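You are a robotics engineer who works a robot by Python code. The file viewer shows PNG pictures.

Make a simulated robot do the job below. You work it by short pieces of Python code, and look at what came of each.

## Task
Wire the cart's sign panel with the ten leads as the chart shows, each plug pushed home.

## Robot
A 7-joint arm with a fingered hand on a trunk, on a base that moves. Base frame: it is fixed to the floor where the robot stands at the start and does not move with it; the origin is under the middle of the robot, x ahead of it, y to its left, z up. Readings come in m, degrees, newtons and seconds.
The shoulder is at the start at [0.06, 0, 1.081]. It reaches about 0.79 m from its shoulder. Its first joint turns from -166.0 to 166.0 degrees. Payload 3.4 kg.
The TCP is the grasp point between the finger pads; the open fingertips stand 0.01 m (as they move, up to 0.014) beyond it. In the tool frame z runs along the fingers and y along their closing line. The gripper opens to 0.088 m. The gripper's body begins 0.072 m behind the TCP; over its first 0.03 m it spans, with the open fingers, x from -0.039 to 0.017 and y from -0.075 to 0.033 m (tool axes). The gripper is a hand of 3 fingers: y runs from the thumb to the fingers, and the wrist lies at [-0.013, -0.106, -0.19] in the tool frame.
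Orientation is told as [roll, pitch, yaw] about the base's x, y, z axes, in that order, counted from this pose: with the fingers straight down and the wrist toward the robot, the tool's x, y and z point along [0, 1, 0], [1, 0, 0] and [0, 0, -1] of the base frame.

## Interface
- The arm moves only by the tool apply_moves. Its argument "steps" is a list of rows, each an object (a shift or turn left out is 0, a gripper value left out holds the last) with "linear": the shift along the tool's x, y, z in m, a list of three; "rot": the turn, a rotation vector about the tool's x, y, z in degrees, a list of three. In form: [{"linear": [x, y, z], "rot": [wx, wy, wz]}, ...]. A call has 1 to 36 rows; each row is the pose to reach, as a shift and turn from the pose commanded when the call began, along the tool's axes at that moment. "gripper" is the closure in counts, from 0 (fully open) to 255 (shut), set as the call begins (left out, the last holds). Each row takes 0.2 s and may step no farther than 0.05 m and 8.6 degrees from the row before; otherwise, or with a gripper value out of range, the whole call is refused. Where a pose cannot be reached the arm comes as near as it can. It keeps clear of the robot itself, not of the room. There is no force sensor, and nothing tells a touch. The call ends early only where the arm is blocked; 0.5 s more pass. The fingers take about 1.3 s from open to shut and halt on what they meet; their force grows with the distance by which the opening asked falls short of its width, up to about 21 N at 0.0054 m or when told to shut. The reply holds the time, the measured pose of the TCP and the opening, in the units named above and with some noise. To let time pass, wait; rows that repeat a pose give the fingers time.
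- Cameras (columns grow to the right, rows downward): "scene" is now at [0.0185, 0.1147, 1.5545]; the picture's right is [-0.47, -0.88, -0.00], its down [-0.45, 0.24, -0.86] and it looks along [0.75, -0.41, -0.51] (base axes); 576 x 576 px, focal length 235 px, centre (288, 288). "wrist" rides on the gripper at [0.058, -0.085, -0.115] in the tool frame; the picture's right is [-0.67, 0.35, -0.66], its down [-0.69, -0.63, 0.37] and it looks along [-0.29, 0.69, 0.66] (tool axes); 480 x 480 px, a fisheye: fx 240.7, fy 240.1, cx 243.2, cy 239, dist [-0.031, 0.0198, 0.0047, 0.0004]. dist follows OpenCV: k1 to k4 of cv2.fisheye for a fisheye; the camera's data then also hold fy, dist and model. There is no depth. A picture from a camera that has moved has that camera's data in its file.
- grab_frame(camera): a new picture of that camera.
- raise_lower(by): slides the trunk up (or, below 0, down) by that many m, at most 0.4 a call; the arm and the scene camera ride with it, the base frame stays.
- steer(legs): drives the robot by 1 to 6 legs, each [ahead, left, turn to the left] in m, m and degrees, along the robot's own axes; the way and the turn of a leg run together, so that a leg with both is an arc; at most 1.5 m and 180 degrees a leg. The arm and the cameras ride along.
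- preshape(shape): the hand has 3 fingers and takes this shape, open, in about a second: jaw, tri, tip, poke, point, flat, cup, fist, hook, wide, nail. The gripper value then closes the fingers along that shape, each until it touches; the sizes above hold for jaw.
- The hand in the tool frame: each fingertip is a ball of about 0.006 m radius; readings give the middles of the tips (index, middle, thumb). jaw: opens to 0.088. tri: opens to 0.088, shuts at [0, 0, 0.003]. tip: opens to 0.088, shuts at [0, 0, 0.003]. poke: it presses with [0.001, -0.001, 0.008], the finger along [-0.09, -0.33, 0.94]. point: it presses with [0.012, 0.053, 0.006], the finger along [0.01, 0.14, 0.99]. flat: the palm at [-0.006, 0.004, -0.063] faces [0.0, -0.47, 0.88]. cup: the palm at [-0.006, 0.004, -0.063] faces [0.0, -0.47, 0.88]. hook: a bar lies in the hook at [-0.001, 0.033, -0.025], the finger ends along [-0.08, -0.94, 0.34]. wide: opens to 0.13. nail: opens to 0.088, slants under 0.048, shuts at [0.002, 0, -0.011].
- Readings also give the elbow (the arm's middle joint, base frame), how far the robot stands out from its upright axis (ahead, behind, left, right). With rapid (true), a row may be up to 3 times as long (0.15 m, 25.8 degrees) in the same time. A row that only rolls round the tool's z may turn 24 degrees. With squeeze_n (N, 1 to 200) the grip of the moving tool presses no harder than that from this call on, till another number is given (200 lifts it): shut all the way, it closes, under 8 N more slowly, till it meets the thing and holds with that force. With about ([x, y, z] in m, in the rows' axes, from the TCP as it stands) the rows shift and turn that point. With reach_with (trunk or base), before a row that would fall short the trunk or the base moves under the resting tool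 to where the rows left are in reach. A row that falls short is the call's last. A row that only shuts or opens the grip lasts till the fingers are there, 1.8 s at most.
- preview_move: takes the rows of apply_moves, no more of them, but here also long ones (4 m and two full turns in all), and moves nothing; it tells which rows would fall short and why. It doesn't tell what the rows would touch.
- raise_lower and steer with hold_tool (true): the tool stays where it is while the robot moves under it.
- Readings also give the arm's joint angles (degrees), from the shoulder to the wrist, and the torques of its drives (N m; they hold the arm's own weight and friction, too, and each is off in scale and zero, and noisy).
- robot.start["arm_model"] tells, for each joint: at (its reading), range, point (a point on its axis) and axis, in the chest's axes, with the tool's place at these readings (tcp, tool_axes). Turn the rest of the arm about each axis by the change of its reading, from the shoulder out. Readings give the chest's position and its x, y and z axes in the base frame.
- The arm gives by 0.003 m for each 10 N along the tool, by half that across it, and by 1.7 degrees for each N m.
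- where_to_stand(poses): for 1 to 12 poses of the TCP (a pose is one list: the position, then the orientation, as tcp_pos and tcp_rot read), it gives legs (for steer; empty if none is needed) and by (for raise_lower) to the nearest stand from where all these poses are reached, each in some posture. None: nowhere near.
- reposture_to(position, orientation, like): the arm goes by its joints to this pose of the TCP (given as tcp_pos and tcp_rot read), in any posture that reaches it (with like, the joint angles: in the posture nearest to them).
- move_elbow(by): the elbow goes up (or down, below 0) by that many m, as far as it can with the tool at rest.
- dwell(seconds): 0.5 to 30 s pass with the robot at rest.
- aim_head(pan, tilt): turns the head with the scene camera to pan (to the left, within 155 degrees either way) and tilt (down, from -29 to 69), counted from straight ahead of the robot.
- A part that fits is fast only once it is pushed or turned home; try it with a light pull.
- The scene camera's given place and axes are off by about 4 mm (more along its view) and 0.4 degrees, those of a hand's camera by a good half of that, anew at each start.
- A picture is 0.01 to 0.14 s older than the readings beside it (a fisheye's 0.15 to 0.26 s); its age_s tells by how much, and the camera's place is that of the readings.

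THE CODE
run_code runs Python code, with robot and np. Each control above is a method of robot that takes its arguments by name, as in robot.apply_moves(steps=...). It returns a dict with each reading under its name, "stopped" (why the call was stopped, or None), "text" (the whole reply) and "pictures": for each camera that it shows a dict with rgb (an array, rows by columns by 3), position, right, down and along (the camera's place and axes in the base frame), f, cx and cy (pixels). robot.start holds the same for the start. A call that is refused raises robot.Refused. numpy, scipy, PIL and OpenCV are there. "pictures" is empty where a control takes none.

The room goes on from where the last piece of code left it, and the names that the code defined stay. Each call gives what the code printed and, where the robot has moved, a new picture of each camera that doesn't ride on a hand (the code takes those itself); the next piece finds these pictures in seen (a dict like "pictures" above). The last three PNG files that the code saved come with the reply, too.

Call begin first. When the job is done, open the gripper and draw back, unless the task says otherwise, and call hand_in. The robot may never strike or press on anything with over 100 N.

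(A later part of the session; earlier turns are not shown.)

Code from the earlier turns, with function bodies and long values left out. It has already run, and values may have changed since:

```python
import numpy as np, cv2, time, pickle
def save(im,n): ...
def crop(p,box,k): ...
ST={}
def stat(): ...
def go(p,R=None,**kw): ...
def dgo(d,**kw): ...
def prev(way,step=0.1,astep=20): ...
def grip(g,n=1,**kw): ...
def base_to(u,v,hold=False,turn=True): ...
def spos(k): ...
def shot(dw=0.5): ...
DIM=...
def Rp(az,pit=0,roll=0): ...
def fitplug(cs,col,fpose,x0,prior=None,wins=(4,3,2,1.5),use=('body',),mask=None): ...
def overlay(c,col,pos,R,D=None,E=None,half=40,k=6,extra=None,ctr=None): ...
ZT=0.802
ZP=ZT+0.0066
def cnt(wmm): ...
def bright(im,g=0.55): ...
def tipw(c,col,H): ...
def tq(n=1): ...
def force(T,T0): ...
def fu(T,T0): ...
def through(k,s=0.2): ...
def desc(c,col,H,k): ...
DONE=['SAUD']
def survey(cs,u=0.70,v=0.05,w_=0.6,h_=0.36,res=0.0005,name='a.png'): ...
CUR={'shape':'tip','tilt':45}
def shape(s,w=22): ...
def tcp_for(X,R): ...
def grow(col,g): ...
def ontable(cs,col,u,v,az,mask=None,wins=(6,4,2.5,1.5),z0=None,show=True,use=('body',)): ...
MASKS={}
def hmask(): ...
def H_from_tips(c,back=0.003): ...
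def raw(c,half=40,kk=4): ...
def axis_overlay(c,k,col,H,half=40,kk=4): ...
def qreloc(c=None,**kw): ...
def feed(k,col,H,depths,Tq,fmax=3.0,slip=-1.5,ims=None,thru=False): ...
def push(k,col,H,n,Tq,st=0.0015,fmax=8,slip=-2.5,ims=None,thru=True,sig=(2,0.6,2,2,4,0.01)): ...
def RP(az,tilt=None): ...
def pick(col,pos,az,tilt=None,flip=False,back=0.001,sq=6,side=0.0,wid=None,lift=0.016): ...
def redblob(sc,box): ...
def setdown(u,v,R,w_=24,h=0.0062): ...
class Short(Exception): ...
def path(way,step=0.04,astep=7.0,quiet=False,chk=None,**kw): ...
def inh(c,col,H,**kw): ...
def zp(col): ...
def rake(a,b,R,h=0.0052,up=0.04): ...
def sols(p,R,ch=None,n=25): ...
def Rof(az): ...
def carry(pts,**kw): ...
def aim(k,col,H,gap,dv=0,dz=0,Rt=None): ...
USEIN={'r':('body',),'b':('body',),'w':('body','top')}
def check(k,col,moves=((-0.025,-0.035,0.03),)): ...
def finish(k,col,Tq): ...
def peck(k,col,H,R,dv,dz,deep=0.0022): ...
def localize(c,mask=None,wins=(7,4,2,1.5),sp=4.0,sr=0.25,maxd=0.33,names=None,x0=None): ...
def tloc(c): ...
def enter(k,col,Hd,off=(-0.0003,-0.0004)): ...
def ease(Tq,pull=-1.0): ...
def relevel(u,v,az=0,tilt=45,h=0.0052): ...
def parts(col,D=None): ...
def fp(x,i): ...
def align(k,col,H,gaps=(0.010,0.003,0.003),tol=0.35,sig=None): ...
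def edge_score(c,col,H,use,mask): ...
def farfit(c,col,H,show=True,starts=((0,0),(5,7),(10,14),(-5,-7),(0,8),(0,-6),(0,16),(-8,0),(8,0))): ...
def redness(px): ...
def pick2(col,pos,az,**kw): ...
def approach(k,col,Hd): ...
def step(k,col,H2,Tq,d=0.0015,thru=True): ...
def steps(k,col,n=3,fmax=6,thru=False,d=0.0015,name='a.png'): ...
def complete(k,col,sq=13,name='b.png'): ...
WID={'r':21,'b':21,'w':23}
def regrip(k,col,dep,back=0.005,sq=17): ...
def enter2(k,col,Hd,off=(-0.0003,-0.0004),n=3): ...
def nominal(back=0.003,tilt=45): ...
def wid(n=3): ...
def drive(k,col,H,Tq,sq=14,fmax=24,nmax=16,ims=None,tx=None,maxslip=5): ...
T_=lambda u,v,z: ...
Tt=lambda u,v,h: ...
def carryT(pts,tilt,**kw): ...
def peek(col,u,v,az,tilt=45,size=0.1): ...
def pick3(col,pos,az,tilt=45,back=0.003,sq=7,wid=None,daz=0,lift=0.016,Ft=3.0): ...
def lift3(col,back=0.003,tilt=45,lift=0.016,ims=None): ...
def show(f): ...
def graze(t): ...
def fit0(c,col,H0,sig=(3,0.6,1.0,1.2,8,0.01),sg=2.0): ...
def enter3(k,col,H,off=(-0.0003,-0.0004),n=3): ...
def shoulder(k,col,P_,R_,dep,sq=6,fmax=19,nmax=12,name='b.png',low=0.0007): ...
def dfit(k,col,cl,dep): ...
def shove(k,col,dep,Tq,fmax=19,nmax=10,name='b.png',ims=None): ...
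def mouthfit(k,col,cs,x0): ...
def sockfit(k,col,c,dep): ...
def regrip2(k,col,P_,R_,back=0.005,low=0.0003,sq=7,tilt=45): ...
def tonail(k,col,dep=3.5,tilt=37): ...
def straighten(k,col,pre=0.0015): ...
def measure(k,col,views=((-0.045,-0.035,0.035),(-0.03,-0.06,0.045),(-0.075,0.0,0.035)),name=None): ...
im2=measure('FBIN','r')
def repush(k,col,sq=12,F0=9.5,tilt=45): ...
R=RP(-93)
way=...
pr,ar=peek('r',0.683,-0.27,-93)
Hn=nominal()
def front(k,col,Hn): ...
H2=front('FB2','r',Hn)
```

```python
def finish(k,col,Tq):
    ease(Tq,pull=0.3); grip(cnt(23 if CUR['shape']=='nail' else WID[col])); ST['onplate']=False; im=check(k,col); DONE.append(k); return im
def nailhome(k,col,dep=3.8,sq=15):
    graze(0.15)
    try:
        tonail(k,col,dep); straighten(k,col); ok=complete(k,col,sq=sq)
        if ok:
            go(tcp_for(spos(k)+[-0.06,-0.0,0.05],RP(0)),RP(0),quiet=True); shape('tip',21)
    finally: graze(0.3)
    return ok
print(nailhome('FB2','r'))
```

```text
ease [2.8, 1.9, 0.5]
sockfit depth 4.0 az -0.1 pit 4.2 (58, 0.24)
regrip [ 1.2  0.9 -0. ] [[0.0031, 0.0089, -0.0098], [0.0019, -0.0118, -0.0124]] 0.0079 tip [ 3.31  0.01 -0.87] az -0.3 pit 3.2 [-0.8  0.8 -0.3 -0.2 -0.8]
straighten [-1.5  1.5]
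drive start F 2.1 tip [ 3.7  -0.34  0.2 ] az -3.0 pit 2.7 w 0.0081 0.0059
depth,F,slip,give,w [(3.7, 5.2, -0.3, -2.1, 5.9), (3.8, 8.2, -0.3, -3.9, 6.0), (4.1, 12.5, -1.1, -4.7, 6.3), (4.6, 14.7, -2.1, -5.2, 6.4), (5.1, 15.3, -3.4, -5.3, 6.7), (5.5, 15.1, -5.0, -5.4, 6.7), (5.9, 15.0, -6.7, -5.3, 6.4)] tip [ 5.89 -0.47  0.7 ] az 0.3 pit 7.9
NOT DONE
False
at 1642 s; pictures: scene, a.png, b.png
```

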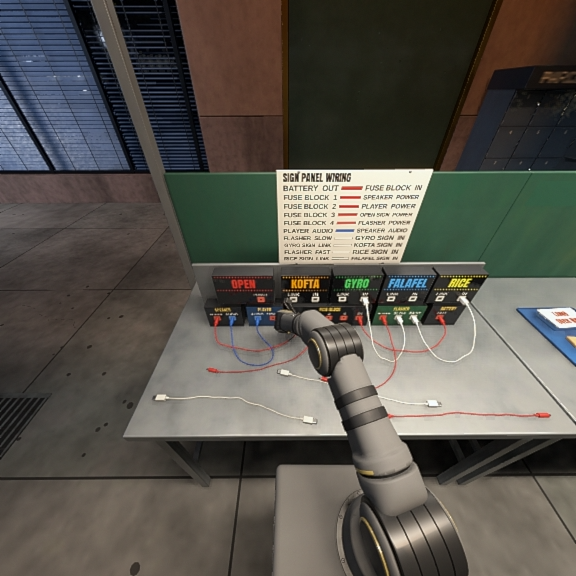

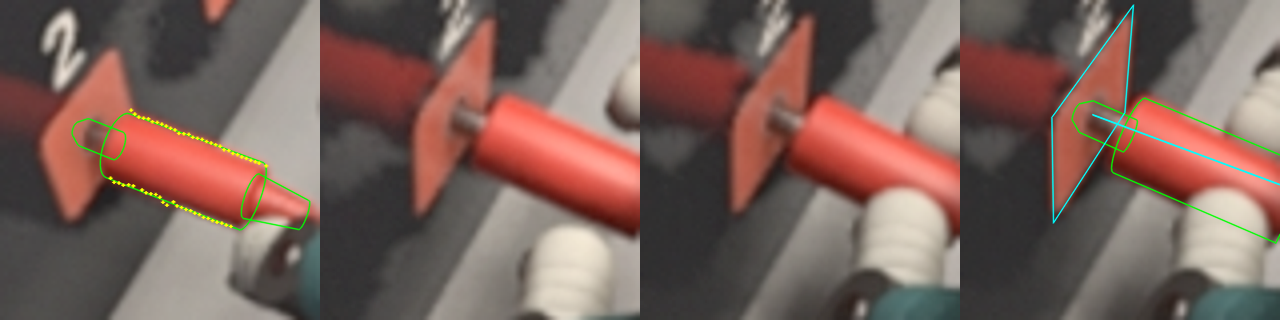

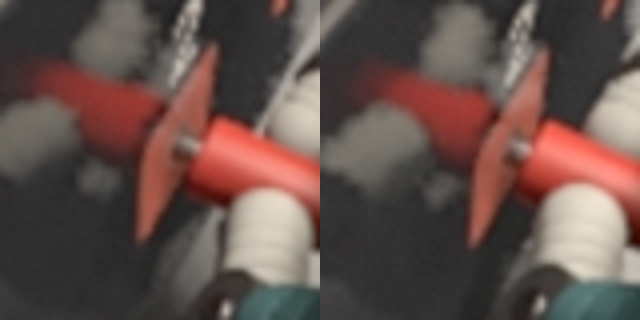

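```python
graze(0.15); E=ST['E']; ST['onplate']=True; ims=[]
for i in range(3):
    dgo([0,0.0005,0.001],quiet=True); T=tq(); c=shot(); cl=tloc(c)
    E['H2']=inh(cl,'r',E['H2'],extra=through('FB2'),sig=(2,1,2,2,4,0.01),use=USEIN['r'],show=False)
    print(force(T,E['Tq']).round(1),desc(cl,'r',E['H2'],'FB2'),c['r']['gripper_width']); ims.append(raw(cl))
save(np.hstack(ims),'a.png')
```

```text
[12.3  2.   2.5] tip [ 7.74 -0.58  0.85] az -0.4 pit 7.0 0.0063
[7.8 2.4 3.2] tip [ 7.78 -0.15  0.77] az -0.9 pit 6.1 0.0065
[6.9 3.6 3.2] tip [ 8.2  -0.63  0.62] az -1.2 pit 4.6 0.0061
at 1645 s; pictures: scene, a.png
```

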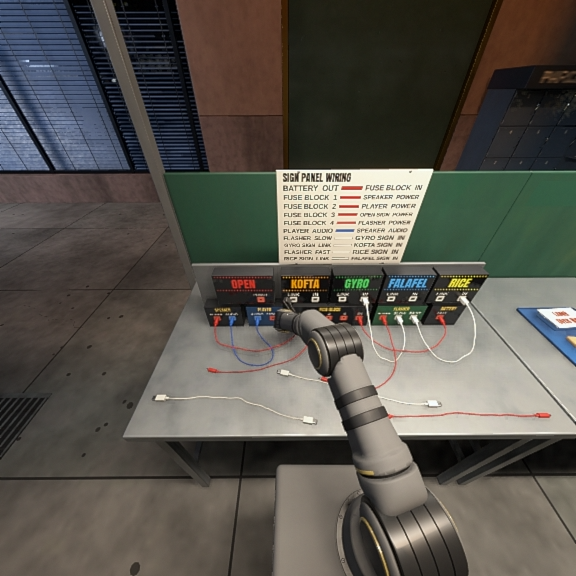

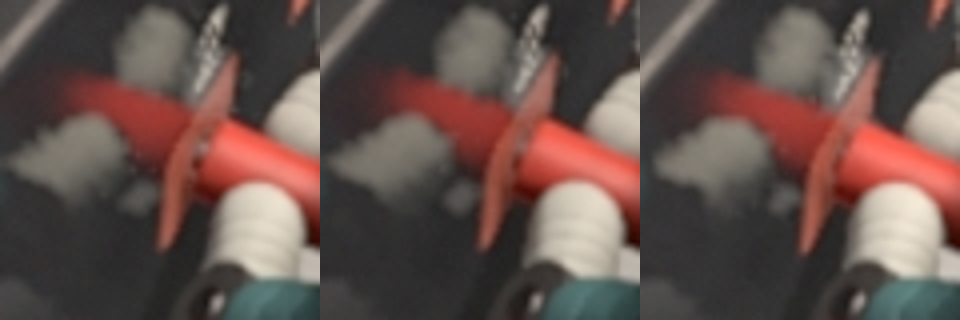

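```python
dgo([0,-0.001,-0.0005],quiet=True); ims=[]
for i in range(5):
    cl,E['H2'],F=step('FB2','r',E['H2'],E['Tq'],d=0.0012); ims.append(raw(cl)); print(cl['position'][0].round(4))
    if F>13 or cl['position'][0]>0.842: break
im=finish('FB2','r',E['Tq']); save(np.hstack(ims[-2:]+[im]),'a.png')
go(tcp_for(spos('FB2')+[-0.06,-0.0,0.05],RP(0)),RP(0),quiet=True); shape('tip',21); graze(0.3)
save(measure('FB2','r'),'b.png')
```

```text
step F 10.7 tip [ 8.42 -0.2   0.68] az -0.8 pit 4.9 slip -8.3 give [-4.3  0.4 -0. ] 0.0061
0.835
step F 12.0 tip [ 9.56 -0.51  0.64] az -0.7 pit 4.1 slip -8.5 give [-4.1 -0.  -0.1] 0.0062
0.8368
step F 14.2 tip [10.01  0.01  0.59] az 0.6 pit 3.3 slip -8.5 give [-4.8  0.1  0.1] 0.006
0.8366
ease [11.1, 8.6, 5.5, 4.2, 0.9, 0.1]
CHECK FB2 front beyond face mm 0.16 az -2.1 pit 0.3 g -0.01 (57, 0.22)
MEASURE FB2 front beyond face -0.39 az -2.7 pit -2.2 g 0.02 (136, 0.19) [-0.2, -0.3, -0.37]
at 1666 s; pictures: scene, a.png, b.png
```

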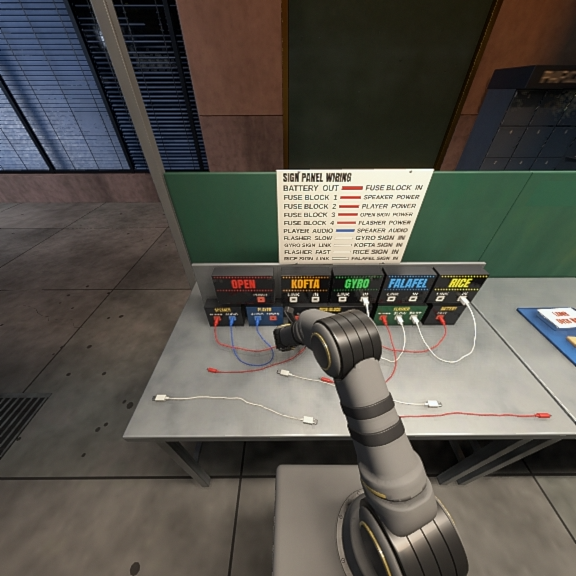

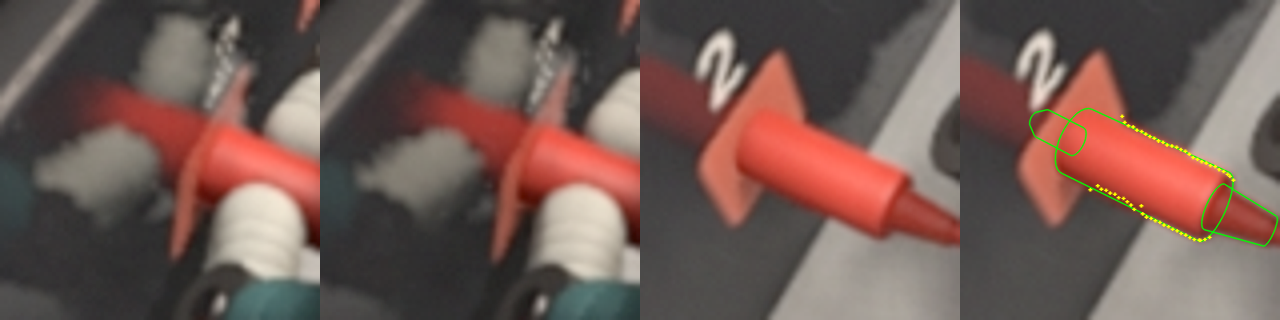

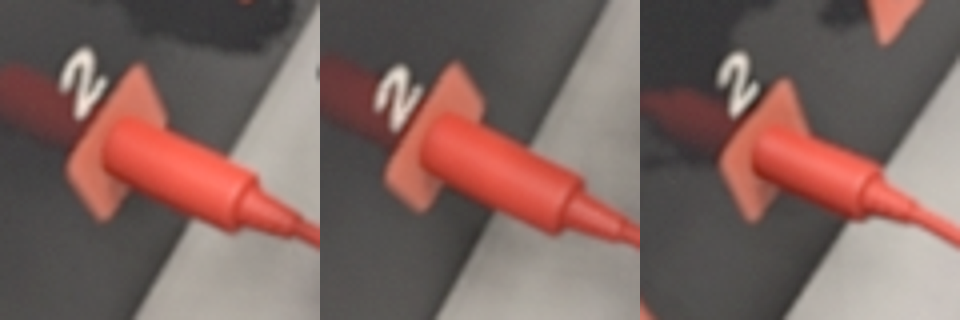

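```python
def drive(k,col,H,Tq,sq=14,fmax=24,nmax=16,ims=None,tx=None,maxslip=5):
    ST['tx']=tx; w0=ST['r']['gripper_width']
    grip(255,squeeze_n=sq,n=2); c=shot(); cl=tloc(c)
    sg=(2,1,2,2,4,2 if col=='w' else 0.01)
    H=inh(cl,col,H,extra=through(k),sig=sg,use=USEIN[col],show=False); F0=fu(tq(),Tq); print('drive start F %.1f'%F0,desc(cl,col,H,k),'w',w0,c['r']['gripper_width'])
    pl=DIM[col]['pl']*1000; L=[]; dep=(tipw(cl,col,H)-spos(k))[0]*1000; H2=H; done=0; wmin=0.004 if col=='r' else 0.007
    if ims is not None: ims.append(raw(cl))
    if c['r']['gripper_width']<wmin or dep<2.3: print('PINCH COLLAPSING or too shallow'); ST['dep']=dep; return cl,H,0
    comp=0; F=F0
    for i in range(nmax):
        tgt=min(max(F+2.5-max(F0,0),0),12); dc=max(tgt-comp,0); comp+=dc
        dgo([0.002 if dep<pl-3 else 0.0012,dc*0.00007,dc*0.00016],quiet=True); F=fu(tq(),Tq)
        c=shot(); cl=tloc(c); H2=inh(cl,col,H2,extra=through(k),sig=sg,use=USEIN[col],show=False)
        dep=(tipw(cl,col,H2)-spos(k))[0]*1000; slip=(H2[0]-H[0])@H[1][:,0]*1000; w_=c['r']['gripper_width']; L.append((round(dep,1),round(F,1),round(slip,1),round(w_*1000,1)))
        if ims is not None: ims.append(raw(cl))
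        if pl-0.7<dep and len(L)>1 and L[-2][0]>pl-0.9 and F>10.5: done+=1
        if done>=1 or F>fmax or slip<-maxslip or w_<wmin or (i>=2 and F<2.5) or dep>pl+1.5 or cl['position'][0]>0.843: break
    ST['dep']=dep
    print('depth,F,slip,w',[tuple(map(float,l)) for l in L],desc(cl,col,H2,k)); return cl,H2,done
go((0.70,-0.18,0.93),RP(10),quiet=True); qreloc()
base_to(0.2,-0.33); 
go((0.70,-0.22,0.93),RP(0),quiet=True); qreloc(wins=(14,10,6,4,2,1.5)); qreloc()
pr,ar=peek('r',0.627,-0.18,72); stat()
survey([ST['pc']],0.64,-0.17,0.2,0.14,0.0003,name='a.png'); save(ST['peek'],'b.png')
```

```text
base [ 0.2039 -0.3248 -0.4   ]
Traceback (most recent call last):
  File "code201", line 23, in <module>
    pr,ar=peek('r',0.627,-0.18,72); stat()
          ~~~~^^^^^^^^^^^^^^^^^^^^
  File "code155", line 3, in peek
    go(tcp_for(p,R),R,quiet=True,step=0.025); c=qreloc()
    ~~^^^^^^^^^^^^^^^^^^^^^^^^^^^^^^^^^^^^^^
Short: would fall short: row 2 (row 2: joint 4 at its end (1 is at the shoulder); short by 0.044 m and 27.0 degrees; the last pose is in reach with the trunk moved by -0.25 m; with reach_with the robot looks for a place from which the rows are in reach)
fingertips at the last pose, as now bent (base frame): [[0.517, -0.426, 0.849], [0.48, -0.44, 0.873], [0.49, -0.405, 0.848]]
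at 1671 s; pictures: scene
```

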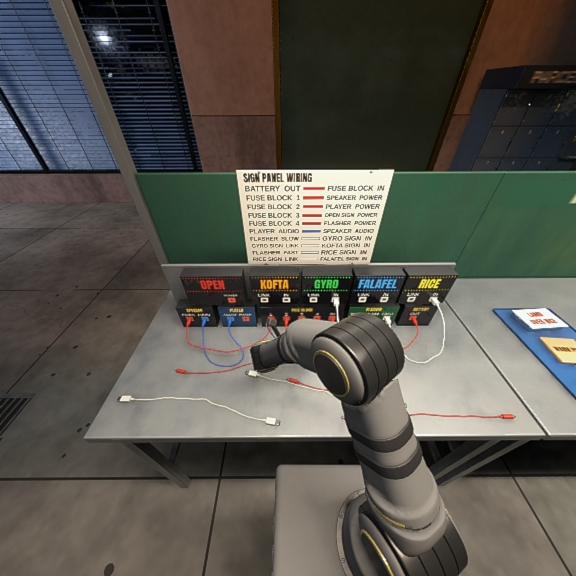

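```python
base_to(0.12,-0.36)
go((0.70,-0.22,0.93),RP(0),quiet=True); qreloc(wins=(14,10,6,4,2,1.5)); qreloc()
pr,ar=peek('r',0.627,-0.18,72); stat()
survey([ST['pc']],0.64,-0.17,0.2,0.14,0.0003,name='a.png'); save(ST['peek'],'b.png')
```

```text
base [ 0.1199 -0.3624 -0.5   ]
weak localisation None none
plug [ 0.6276 -0.1799  0.8086] az 72.9 g 0.17 (72, 0.12)
t 1677.7 p [ 0.6157 -0.222   0.8509] err mm [ 1.327  -1.5608 -2.4561] aerr [ 0.  -0.9  0.3] w 0.0216 q [0.6, 37.4, 8.1, 129.3, -19.7, -43.0, 57.2]
at 1678 s; pictures: scene, a.png, b.png
```

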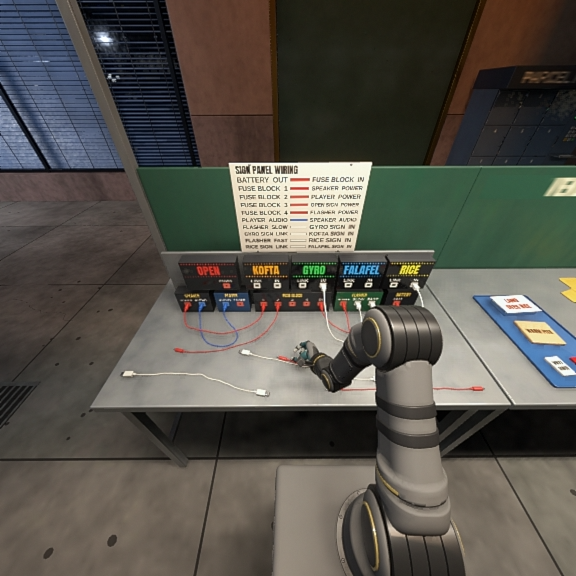

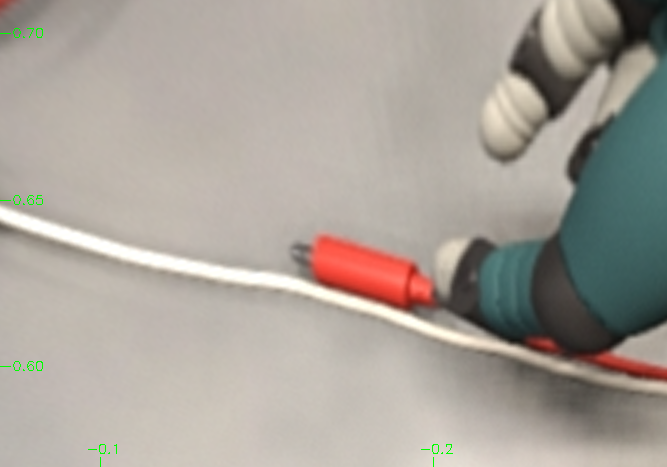

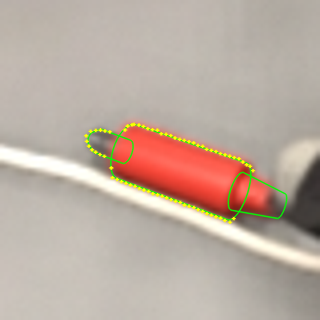

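```python
R=RP(80,40); T_=lambda u,v,h:tcp_for((u,v,ZT+h),R)
grip(cnt(14))
go(T_(0.629,-0.138,0.035),R,quiet=True); go(T_(0.629,-0.138,0.012),R,quiet=True,step=0.01); go(T_(0.629,-0.138,0.0056),R,quiet=True,step=0.004); c1=shot()
grip(255,squeeze_n=4); c2=shot()
go(T_(0.598,-0.135,0.0068),R,quiet=True,step=0.008); c3=shot()
grip(cnt(14)); go(T_(0.598,-0.135,0.04),R,quiet=True,step=0.015); grip(cnt(21))
pr,ar=peek('r',0.627,-0.18,72); stat()
survey([ST['pc']],0.63,-0.17,0.2,0.14,0.0003,name='a.png'); save(np.hstack([raw(c1),raw(c2),raw(c3),ST['peek']]),'b.png')
```

```text
weak localisation None none
plug [ 0.628  -0.1797  0.8086] az 73.0 g 0.09 (74, 0.12)
t 1691.4 p [ 0.614  -0.2215  0.852 ] err mm [-0.3289 -1.0941 -1.3561] aerr [-0.1 -0.6  0.4] w 0.0183 q [0.9, 37.1, 8.3, 129.5, -19.9, -42.7, 57.3]
at 1691 s; pictures: scene, a.png, b.png
```

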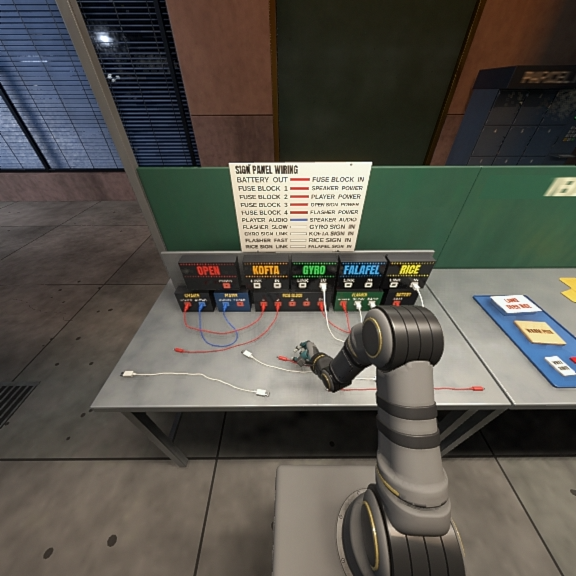

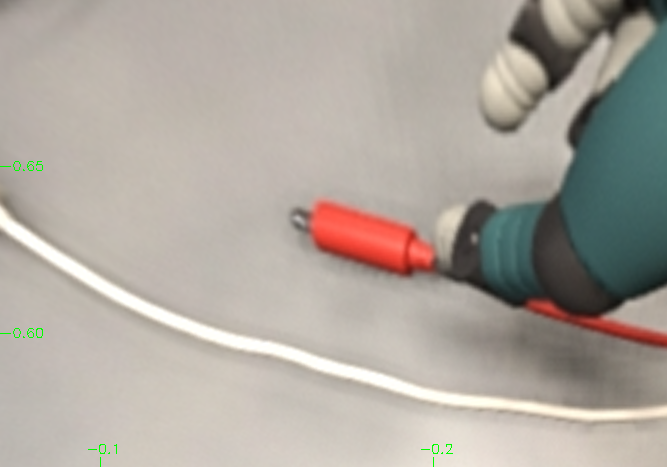

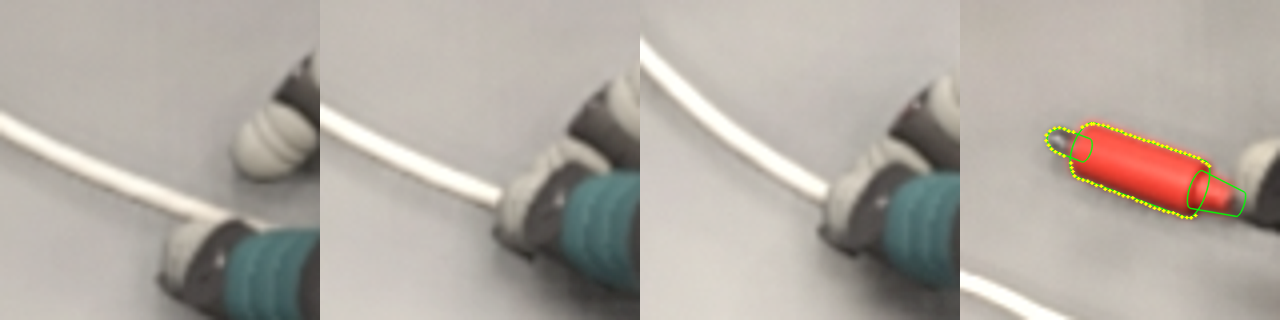

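```python
Hd=pick3('r',pr,ar,Ft=4.0); Hn=nominal(); stat()
carry([((0.64,-0.19,0.848),58),((0.68,-0.23,0.862),22),((0.71,-0.26,0.862),3)],quiet=True)
base_to(0.2,-0.28,hold=True); stat()
qreloc(wins=(14,10,6,4,2,1.5))
carry([((0.783,-0.278,0.8525),0)],quiet=True)
H2=front('FB4','r',Hn)
```

```text
weak localisation None none
plug [ 0.6285 -0.1799  0.8086] az 73.1 g -0.06 (46, 0.1)
plug [ 0.6276 -0.1799  0.8086] az 73.3 g 0.08 (69, 0.14)
down [(5.8, 4.9)]
w 0.0089 0.0068 [[0.0013, 0.0092, 0.0041], [0.0013, -0.0122, 0.0031]]
far [-1.3 -0.2  0.4] [(6635, -0.7, -1.6), (6553, -1.2, -2.4), (6546, -1.1, -2.3), (5393, -3.3, -6.6)] (69, 0.1)
t 1702.0 p [ 0.6273 -0.1881  0.8229] err mm [ 0.7551 -3.0213 -2.2561] aerr [-0.1 -0.6  0.1] w 0.0068 q [-4.9, 45.1, 8.1, 122.5, -14.3, -43.6, 54.5]
base [ 0.2006 -0.2797 -0.5   ]
t 1708.7 p [ 0.7082 -0.2633  0.8627] err mm [0. 0. 0.] aerr [0. 0. 0.] w 0.0067 q [-21.1, 37.4, 0.9, 122.9, 79.2, -51.7, 34.5]
[ 0.4 -0.6  0.1 -0.1  0.3 -0.  -0.1] [[0.0017, 0.0088, 0.0028], [0.0018, -0.0115, 0.0035]]
inhand [-1.    0.03  0.03 -3.95  1.71  0.   -0.07] (73, 0.15)
fit0 [-1.   0.   0.  -3.9  1.7] (73, 0.15)
tip [-55.01  -1.17   1.39] az -4.0 pit 1.5
far [-1.1  0.2  0.2] [(7688, -4.1, 1.6), (7625, -4.0, 1.8), (7616, -4.0, 1.7), (7600, -4.0, 1.7)] (73, 0.14)
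tip [-55.08  -1.08   1.53] az -4.1 pit 1.4
at 1711 s; pictures: scene, a.png, b.png
```

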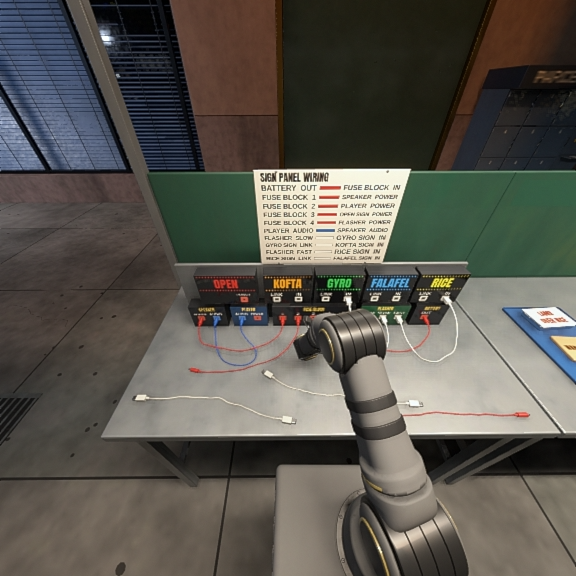

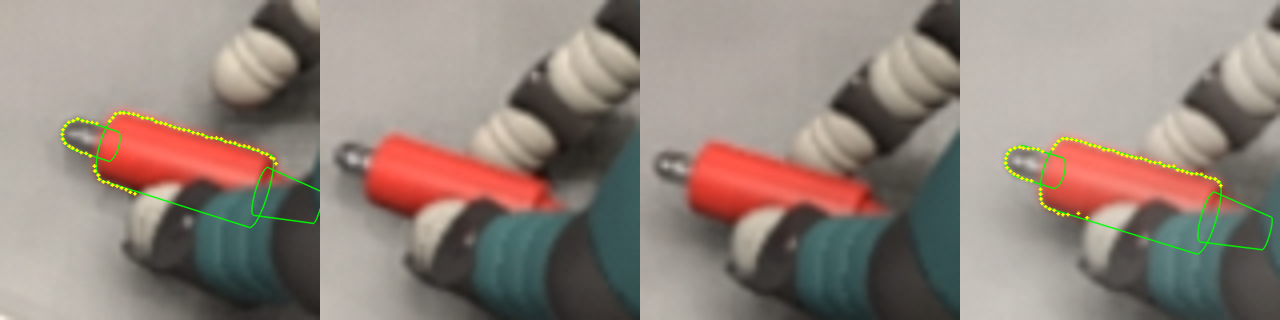

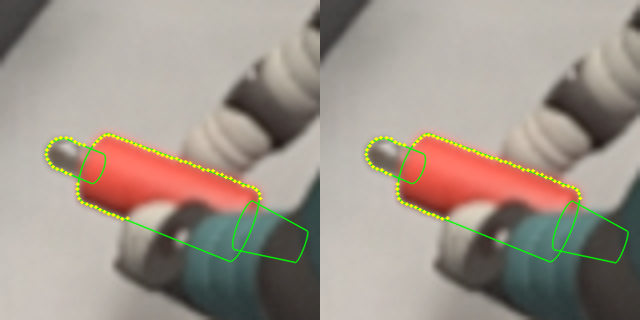

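```python
print(enter3('FB4','r',H2))
```

```text
align 0.01 tip [-9.85  0.35  1.08] az -0.1 pit 2.2 [ 0.2  0.  -0.1 -0.   2.   0. ] (54, 0.12)
align 0.003 tip [-3.5  -0.27 -0.18] az -0.1 pit 2.5 [ 0.1  0.  -0.1 -0.   2.2 -0. ] (55, 0.13)
peck -0.3 -0.4 F 1.3 [0.6 0.3 0.7] tip [ 0.66 -0.02  0.84] az -0.2 pit 2.1 [-1.1 -0.   1.2 -0.  -0.4] w 0.0078
step F 3.7 tip [2.19 0.02 0.78] az -0.1 pit 2.9 slip -0.8 give [-0.7  0.3  0.5] 0.0067
step F 3.9 tip [ 2.71 -0.15  0.57] az -0.1 pit 0.9 slip -1.1 give [-1.4  0.1  1.2] 0.008
step F 5.8 tip [3.57 0.18 0.89] az -0.2 pit 1.9 slip -1.5 give [-1.7  0.5  1.2] 0.008
[0.7 2.2 2.7 3.6]
at 1721 s; pictures: scene, a.png
```

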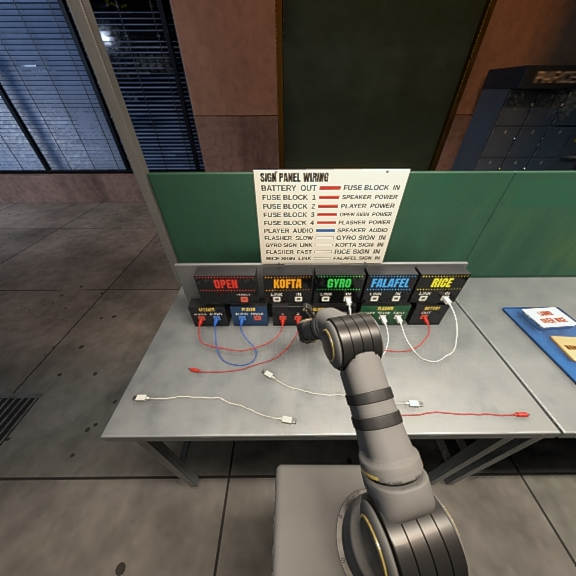

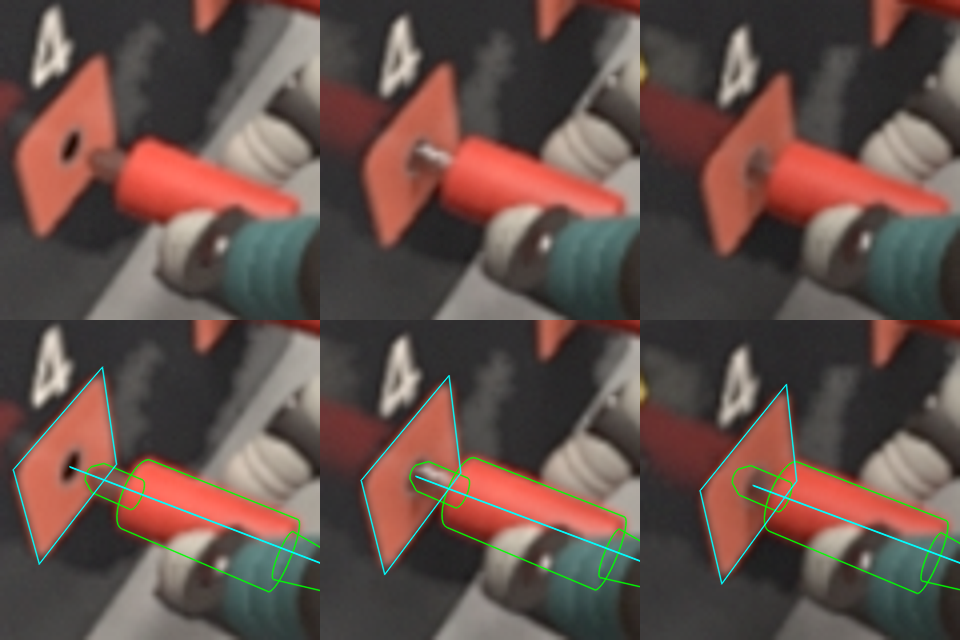

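```python
def tonail(k,col,dep=3.5,tilt=37,side=0.0):
    ease(ST['E']['Tq'],pull=1.5); grip(cnt(WID[col])); S=spos(k); R=RP(0,45)
    go(tcp_for(S+[-0.045,0,0.008],R),R,quiet=True,step=0.008,astep=3); c=qreloc()
    P_,R_,x=sockfit(k,col,c,dep); im=ST['ov']
    if x[0]<2.3 or abs(x[2])>8: save(im,'a.png'); raise Exception('plug not seated enough')
    go(tcp_for(S+[-0.055,0,0.03],R),R,quiet=True,step=0.02); go(tcp_for(S+[-0.06,side,0.04],R),R,quiet=True,step=0.02); shape('nail',23)
    go(tcp_for(S+[-0.055,0,0.03],R),R,quiet=True,step=0.02)
    im2=regrip2(k,col,P_,R_,tilt=tilt,back=0.006); save(np.hstack([im,im2]),'a.png')
def finish(k,col,Tq):
    ease(Tq,pull=0.3); grip(cnt(23 if CUR['shape']=='nail' else WID[col])); ST['onplate']=False
    im=check(k,col,moves=(ST.get('chk',(-0.025,-0.035,0.03)),)); DONE.append(k); return im
def nailhome(k,col,dep=3.8,sq=16,side=0.0):
    graze(0.15)
    try:
        tonail(k,col,dep,side=side); straighten(k,col); ok=complete(k,col,sq=sq)
        if ok:
            go(tcp_for(spos(k)+[-0.06,side,0.05],RP(0)),RP(0),quiet=True); shape('tip',21)
    finally: graze(0.3)
    return ok
ST['chk']=(-0.035,-0.012,0.018)
print(nailhome('FB4','r',side=0.035))
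```

```text
ease [5.0, 2.8, 0.2]
sockfit depth 4.0 az -0.0 pit 0.3 (58, 0.22)
regrip [0.5 1.5 0.8] [[0.0024, 0.0076, -0.0095], [0.0022, -0.0117, -0.0122]] 0.0068 tip [ 3.84 -0.16  0.56] az -0.5 pit 9.9 [-0.4  0.1 -3.7 -0.5  9.5]
straighten [-0.3  1.5]
drive start F 1.5 tip [ 3.9  -0.31  0.56] az -1.4 pit 9.8 w 0.0068 0.0079
depth,F,slip,w [(4.2, 1.2, -1.2, 7.0), (4.1, 5.5, -1.3, 6.8), (5.7, 8.6, -1.5, 6.7), (6.1, 9.1, -2.3, 6.6), (6.6, 10.4, -3.5, 6.7), (6.7, 11.4, -5.3, 6.6)] tip [ 6.67 -0.17  3.32] az -1.6 pit 7.2
NOT DONE
False
at 1748 s; pictures: scene, a.png, b.png
```

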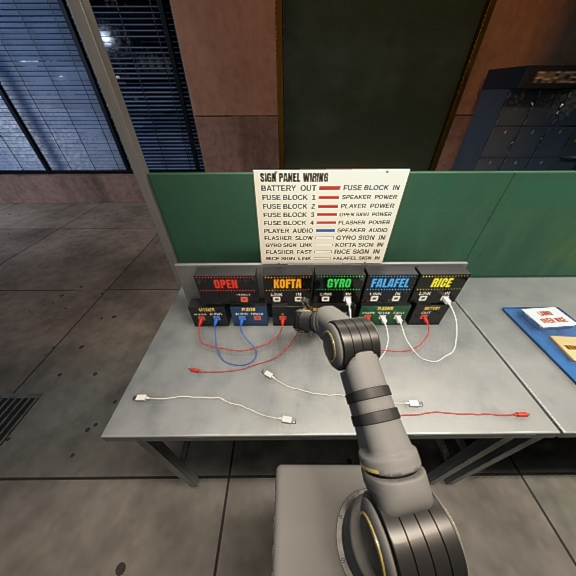

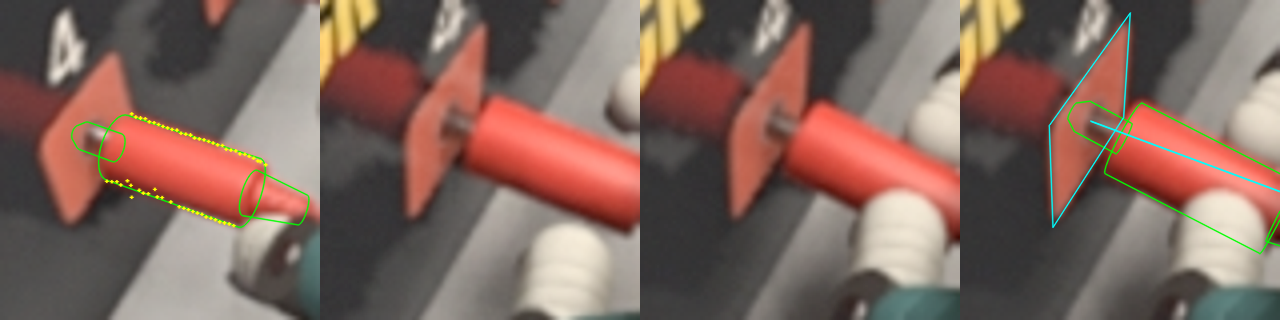

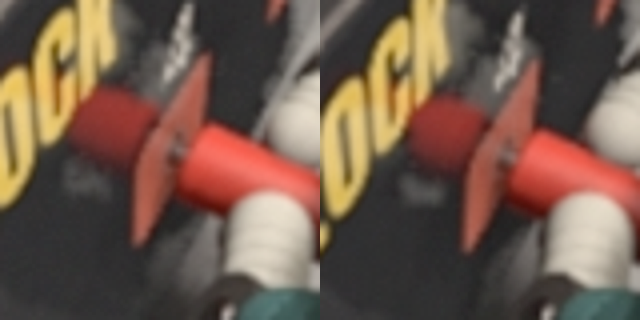

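```python
graze(0.15); c=shot(); print(force(tq(),ST['E']['Tq']).round(1),c['r']['fingertips']); im0=crop(c,(190,235,310,315),4)
ease(ST['E']['Tq'],pull=1.0); grip(cnt(23)); S=spos('FB4'); R=RP(0,40)
go(tcp_for(S+[-0.035,0,0.018],R),R,quiet=True,step=0.008,astep=3); c=qreloc()
P_,R_,x=sockfit('FB4','r',c,5.0); save(np.hstack([im0,ST['ov']]),'a.png')
```

```text
[ 9.4  3.  -0. ] [[0.0026, 0.0083, -0.0109], [-0.007, -0.0015, -0.0493], [0.0007, -0.0112, -0.0127]]
ease [9.2, 3.3, 2.8, 0.9]
sockfit depth 14.9 az -0.1 pit 7.4 (55, 0.15)
at 1753 s; pictures: scene, a.png
```

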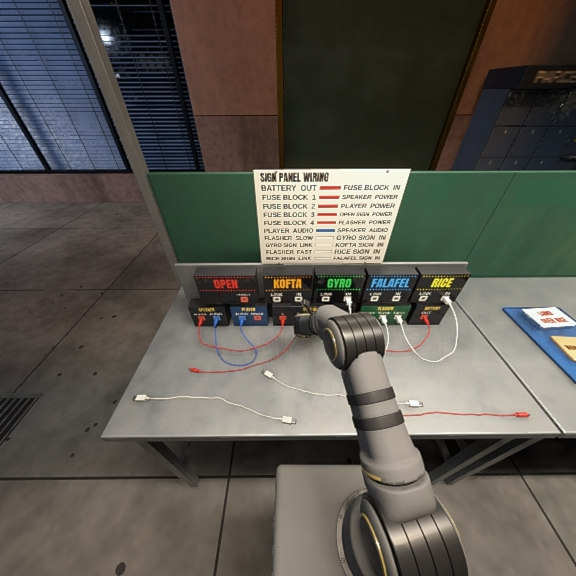

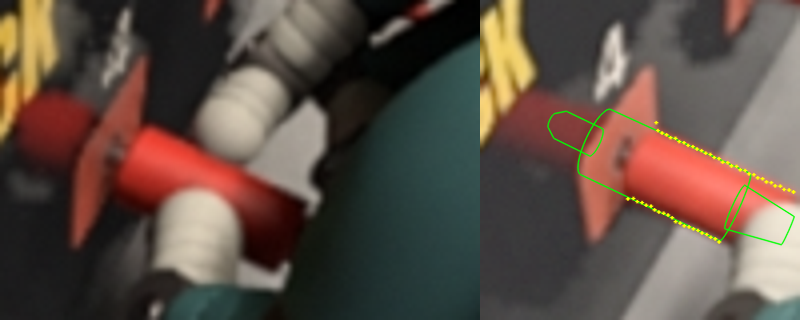

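```python
R=RP(0,45)
go(tcp_for(S+[-0.055,0,0.03],R),R,quiet=True,step=0.02); go(tcp_for(S+[-0.06,0.035,0.05],R),R,quiet=True,step=0.02); shape('tip',21)
go(tcp_for(S+[-0.055,0,0.03],R),R,quiet=True,step=0.02); go(tcp_for(S+[-0.047,0,0.007],R),R,quiet=True,step=0.012); qreloc(); c=qreloc()
P_,R_,x=sockfit('FB4','r',c,5.0); im=ST['ov']
assert 3<x[0]<9 and abs(x[2])<6
im2=regrip2('FB4','r',P_,R_,tilt=45,back=0.005,low=0.0006); save(np.hstack([im,im2]),'a.png')
```

```text
sockfit depth 7.0 az -0.1 pit 7.7 (54, 0.13)
Traceback (most recent call last):
  File "code208", line 5, in <module>
    assert 3<x[0]<9 and abs(x[2])<6
           ^^^^^^^^^^^^^^^^^^^^^^^^
AssertionError
at 1762 s; pictures: scene
```

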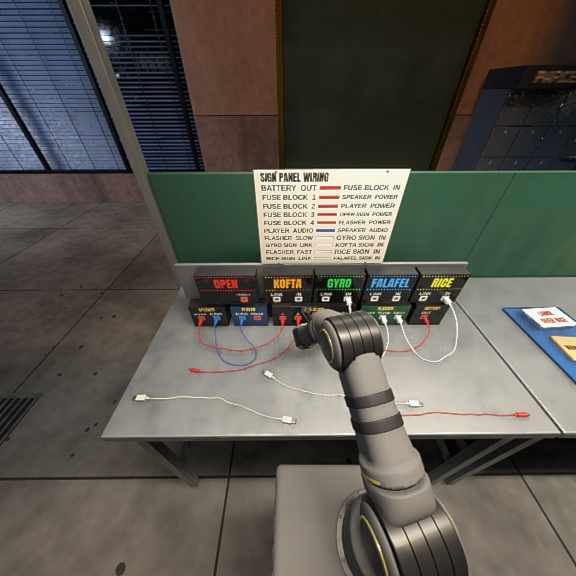

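```python
def sockfit2(k,col,dep,views=((-0.06,0.045,0.02),(-0.055,-0.008,0.055),(-0.05,0,0.012))):
    S=spos(k); pl=DIM[col]['pl']; R=RP(0,45); V=[]
    for dp in views:
        go(tcp_for(S+dp,R),R,quiet=True,step=0.02); V.append(qreloc())
    fp=lambda x,i:(S+np.array([0.001,0,0])+Rp(x[1],x[2])[:,0]*((x[0]-1)/1000-pl-0.014),Rp(x[1],x[2]),grow(col,x[3]))
    x,Es,q=fitplug(V,col,fp,np.array([dep,0,0,0.]),prior=lambda y:np.array([0.1*(y[0]-dep),0.1*y[1],0.1*y[2],y[3]/0.1]),wins=(5,3,2),mask=MASKS[(CUR['shape'],'open')],use=USEIN[col])
    ST['ov']=np.hstack([overlay(dict(c,rgb=bright(c['rgb'],0.7)),col,*fp(x,0),E=E,k=4) for c,E in zip(V,Es)])
    print('sockfit2 depth %.1f az %.1f pit %.1f'%tuple(x[:3]),q); return fp(x,0)[0],fp(x,0)[1],x
P_,R_,x=sockfit2('FB4','r',5.5); save(ST['ov'],'a.png')
```

```text
sockfit2 depth 5.6 az -4.9 pit 0.0 (147, 0.15)
at 1767 s; pictures: scene, a.png
```

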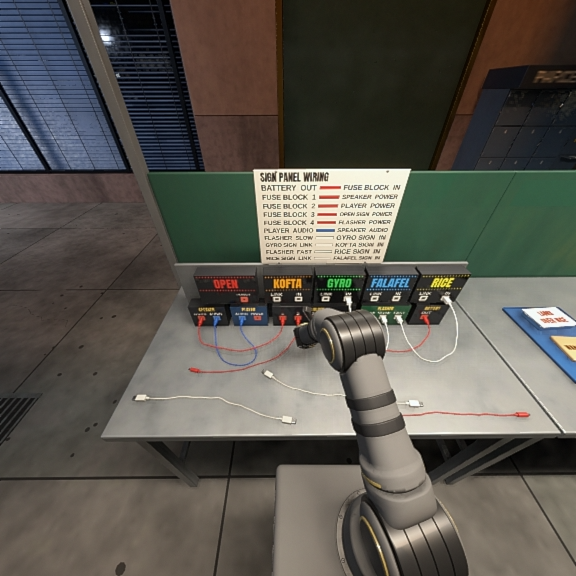

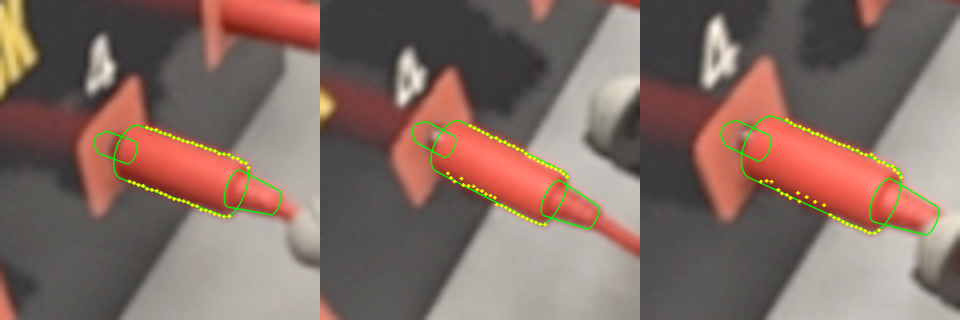

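```python
def centre(k,pre=0.002,low=0.0004):
    c=shot(); cl=tloc(c); t=np.array(c['r']['fingertips']); C=(t[0]+t[2])/2
    p=ST['cp']+ST['cR']@C; d=(spos(k)-[0,0,low]-p)[1:]; d=np.clip(d,-0.003,0.003)
    dgo([pre,d[0],d[1]],quiet=True); print('centre',(d*1000).round(1),force(tq(2),ST['E']['Tq']).round(1))
def drive(k,col,H,Tq,sq=14,fmax=24,nmax=16,ims=None,tx=None,maxslip=5):
    ST['tx']=tx; w0=ST['r']['gripper_width']
    grip(255,squeeze_n=sq,n=2); c=shot(); cl=tloc(c)
    sg=(2,1,2,2,4,2 if col=='w' else 0.01)
    H=inh(cl,col,H,extra=through(k),sig=sg,use=USEIN[col],show=False); F0=fu(tq(),Tq); print('drive start F %.1f'%F0,desc(cl,col,H,k),'w',w0,c['r']['gripper_width'])
    pl=DIM[col]['pl']*1000; L=[]; dep=(tipw(cl,col,H)-spos(k))[0]*1000; H2=H; done=0; wmin=0.004 if col=='r' else 0.007
    if ims is not None: ims.append(raw(cl))
    if c['r']['gripper_width']<wmin or dep<2.3: print('PINCH COLLAPSING or too shallow'); ST['dep']=dep; return cl,H,0
    comp=0; F=F0
    for i in range(nmax):
        tgt=min(max(F+2.5-max(F0,0),0),12); dc=max(tgt-comp,0); comp+=dc
        dgo([0.002 if dep<pl-3 else 0.0012,0,dc*0.00008],quiet=True); T=tq(); F=fu(T,Tq); f3=force(T,Tq)
        c=shot(); cl=tloc(c); H2=inh(cl,col,H2,extra=through(k),sig=sg,use=USEIN[col],show=False)
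        dep=(tipw(cl,col,H2)-spos(k))[0]*1000; slip=(H2[0]-H[0])@H[1][:,0]*1000; w_=c['r']['gripper_width']; L.append((round(dep,1),round(F,1),round(slip,1),round(w_*1000,1),round(f3[1],1),round(f3[2],1)))
        if ims is not None: ims.append(raw(cl))
        if pl-0.7<dep and len(L)>1 and L[-2][0]>pl-0.9 and F>10: done+=1
        if done>=1 or F>fmax or slip<-maxslip or w_<wmin or (i>=2 and F<2.5) or dep>pl+1.5 or cl['position'][0]>0.843: break
    ST['dep']=dep
    print('depth,F,slip,w,Fv,Fz',[tuple(map(float,l)) for l in L],desc(cl,col,H2,k)); return cl,H2,done
im2=regrip2('FB4','r',P_,R_,tilt=45,back=0.005,low=0.0006); save(im2,'a.png')
centre('FB4'); print(complete('FB4','r',sq=13))
```

```text
regrip [-0.7  0.5 -0.4] [[-0.0006, 0.0095, 0.0033], [-0.0006, -0.011, 0.002]] 0.0098 tip [ 5.73 -0.46  0.11] az -4.9 pit 0.9 [-0.1  0.3 -0.8 -0.1  0.9]
centre [-2.   1.2] [ 2.4 -0.2  0.4]
drive start F 2.4 tip [ 5.57 -2.03 -0.12] az -4.6 pit -1.7 w 0.0095 0.0094
depth,F,slip,w,Fv,Fz [(5.8, 5.4, -0.5, 9.0, -0.4, 0.3), (5.8, 8.0, -0.8, 9.1, 0.2, 0.4), (8.7, 8.8, -0.2, 8.9, 0.7, 0.3), (10.5, 9.1, -0.4, 9.0, 0.6, 0.4), (10.1, 9.2, -0.7, 9.0, -0.9, 0.9), (10.8, 10.6, -0.6, 7.3, -1.2, -0.3)] tip [10.83 -2.42 -0.76] az -3.4 pit -4.5
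step F 0.7 tip [13.14 -3.81 -0.53] az -4.1 pit -2.6 slip -2.6 give [-2.4 -0.1  3.5] 0.0067
ease [-0.8]
CHECK FB4 front beyond face mm -0.64 az -1.6 pit -0.2 g 0.00 (52, 0.26)
True
at 1788 s; pictures: scene, a.png, b.png
```

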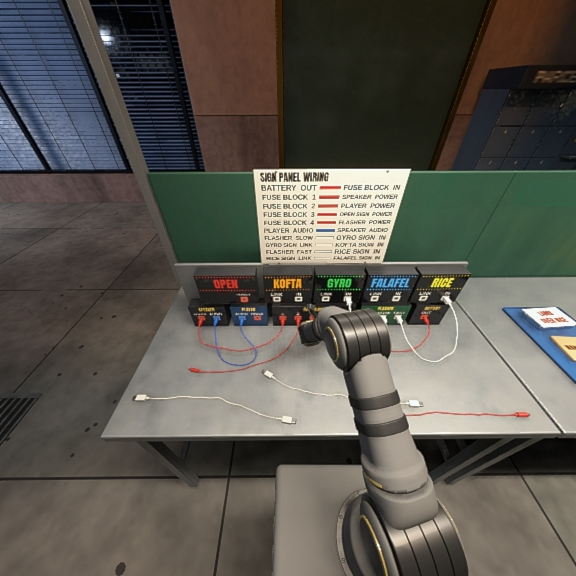

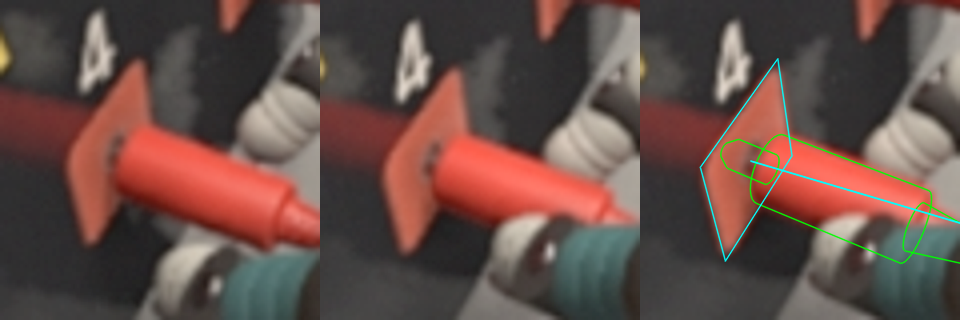

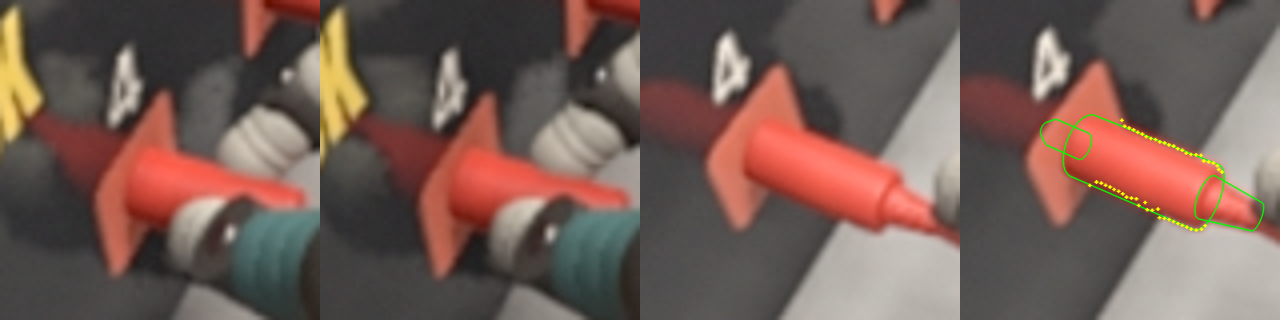

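```python
graze(0.3)
LV=((-0.055,-0.012,0.03),(-0.05,-0.015,0.05),(-0.06,0.03,0.025))
im=measure('FB4','r',views=LV); go((0.79,-0.2,0.91),RP(0),quiet=True); im2=measure('FB2','r',views=LV); save(np.vstack([im,im2]),'a.png')
```

```text
MEASURE FB4 front beyond face -0.46 az -0.9 pit 1.5 g 0.03 (133, 0.21) [-0.68, -0.53, -0.74]
MEASURE FB2 front beyond face 0.05 az -2.1 pit -0.9 g 0.07 (125, 0.16) [-0.12, 0.07, -0.09]
at 1801 s; pictures: scene, a.png
```

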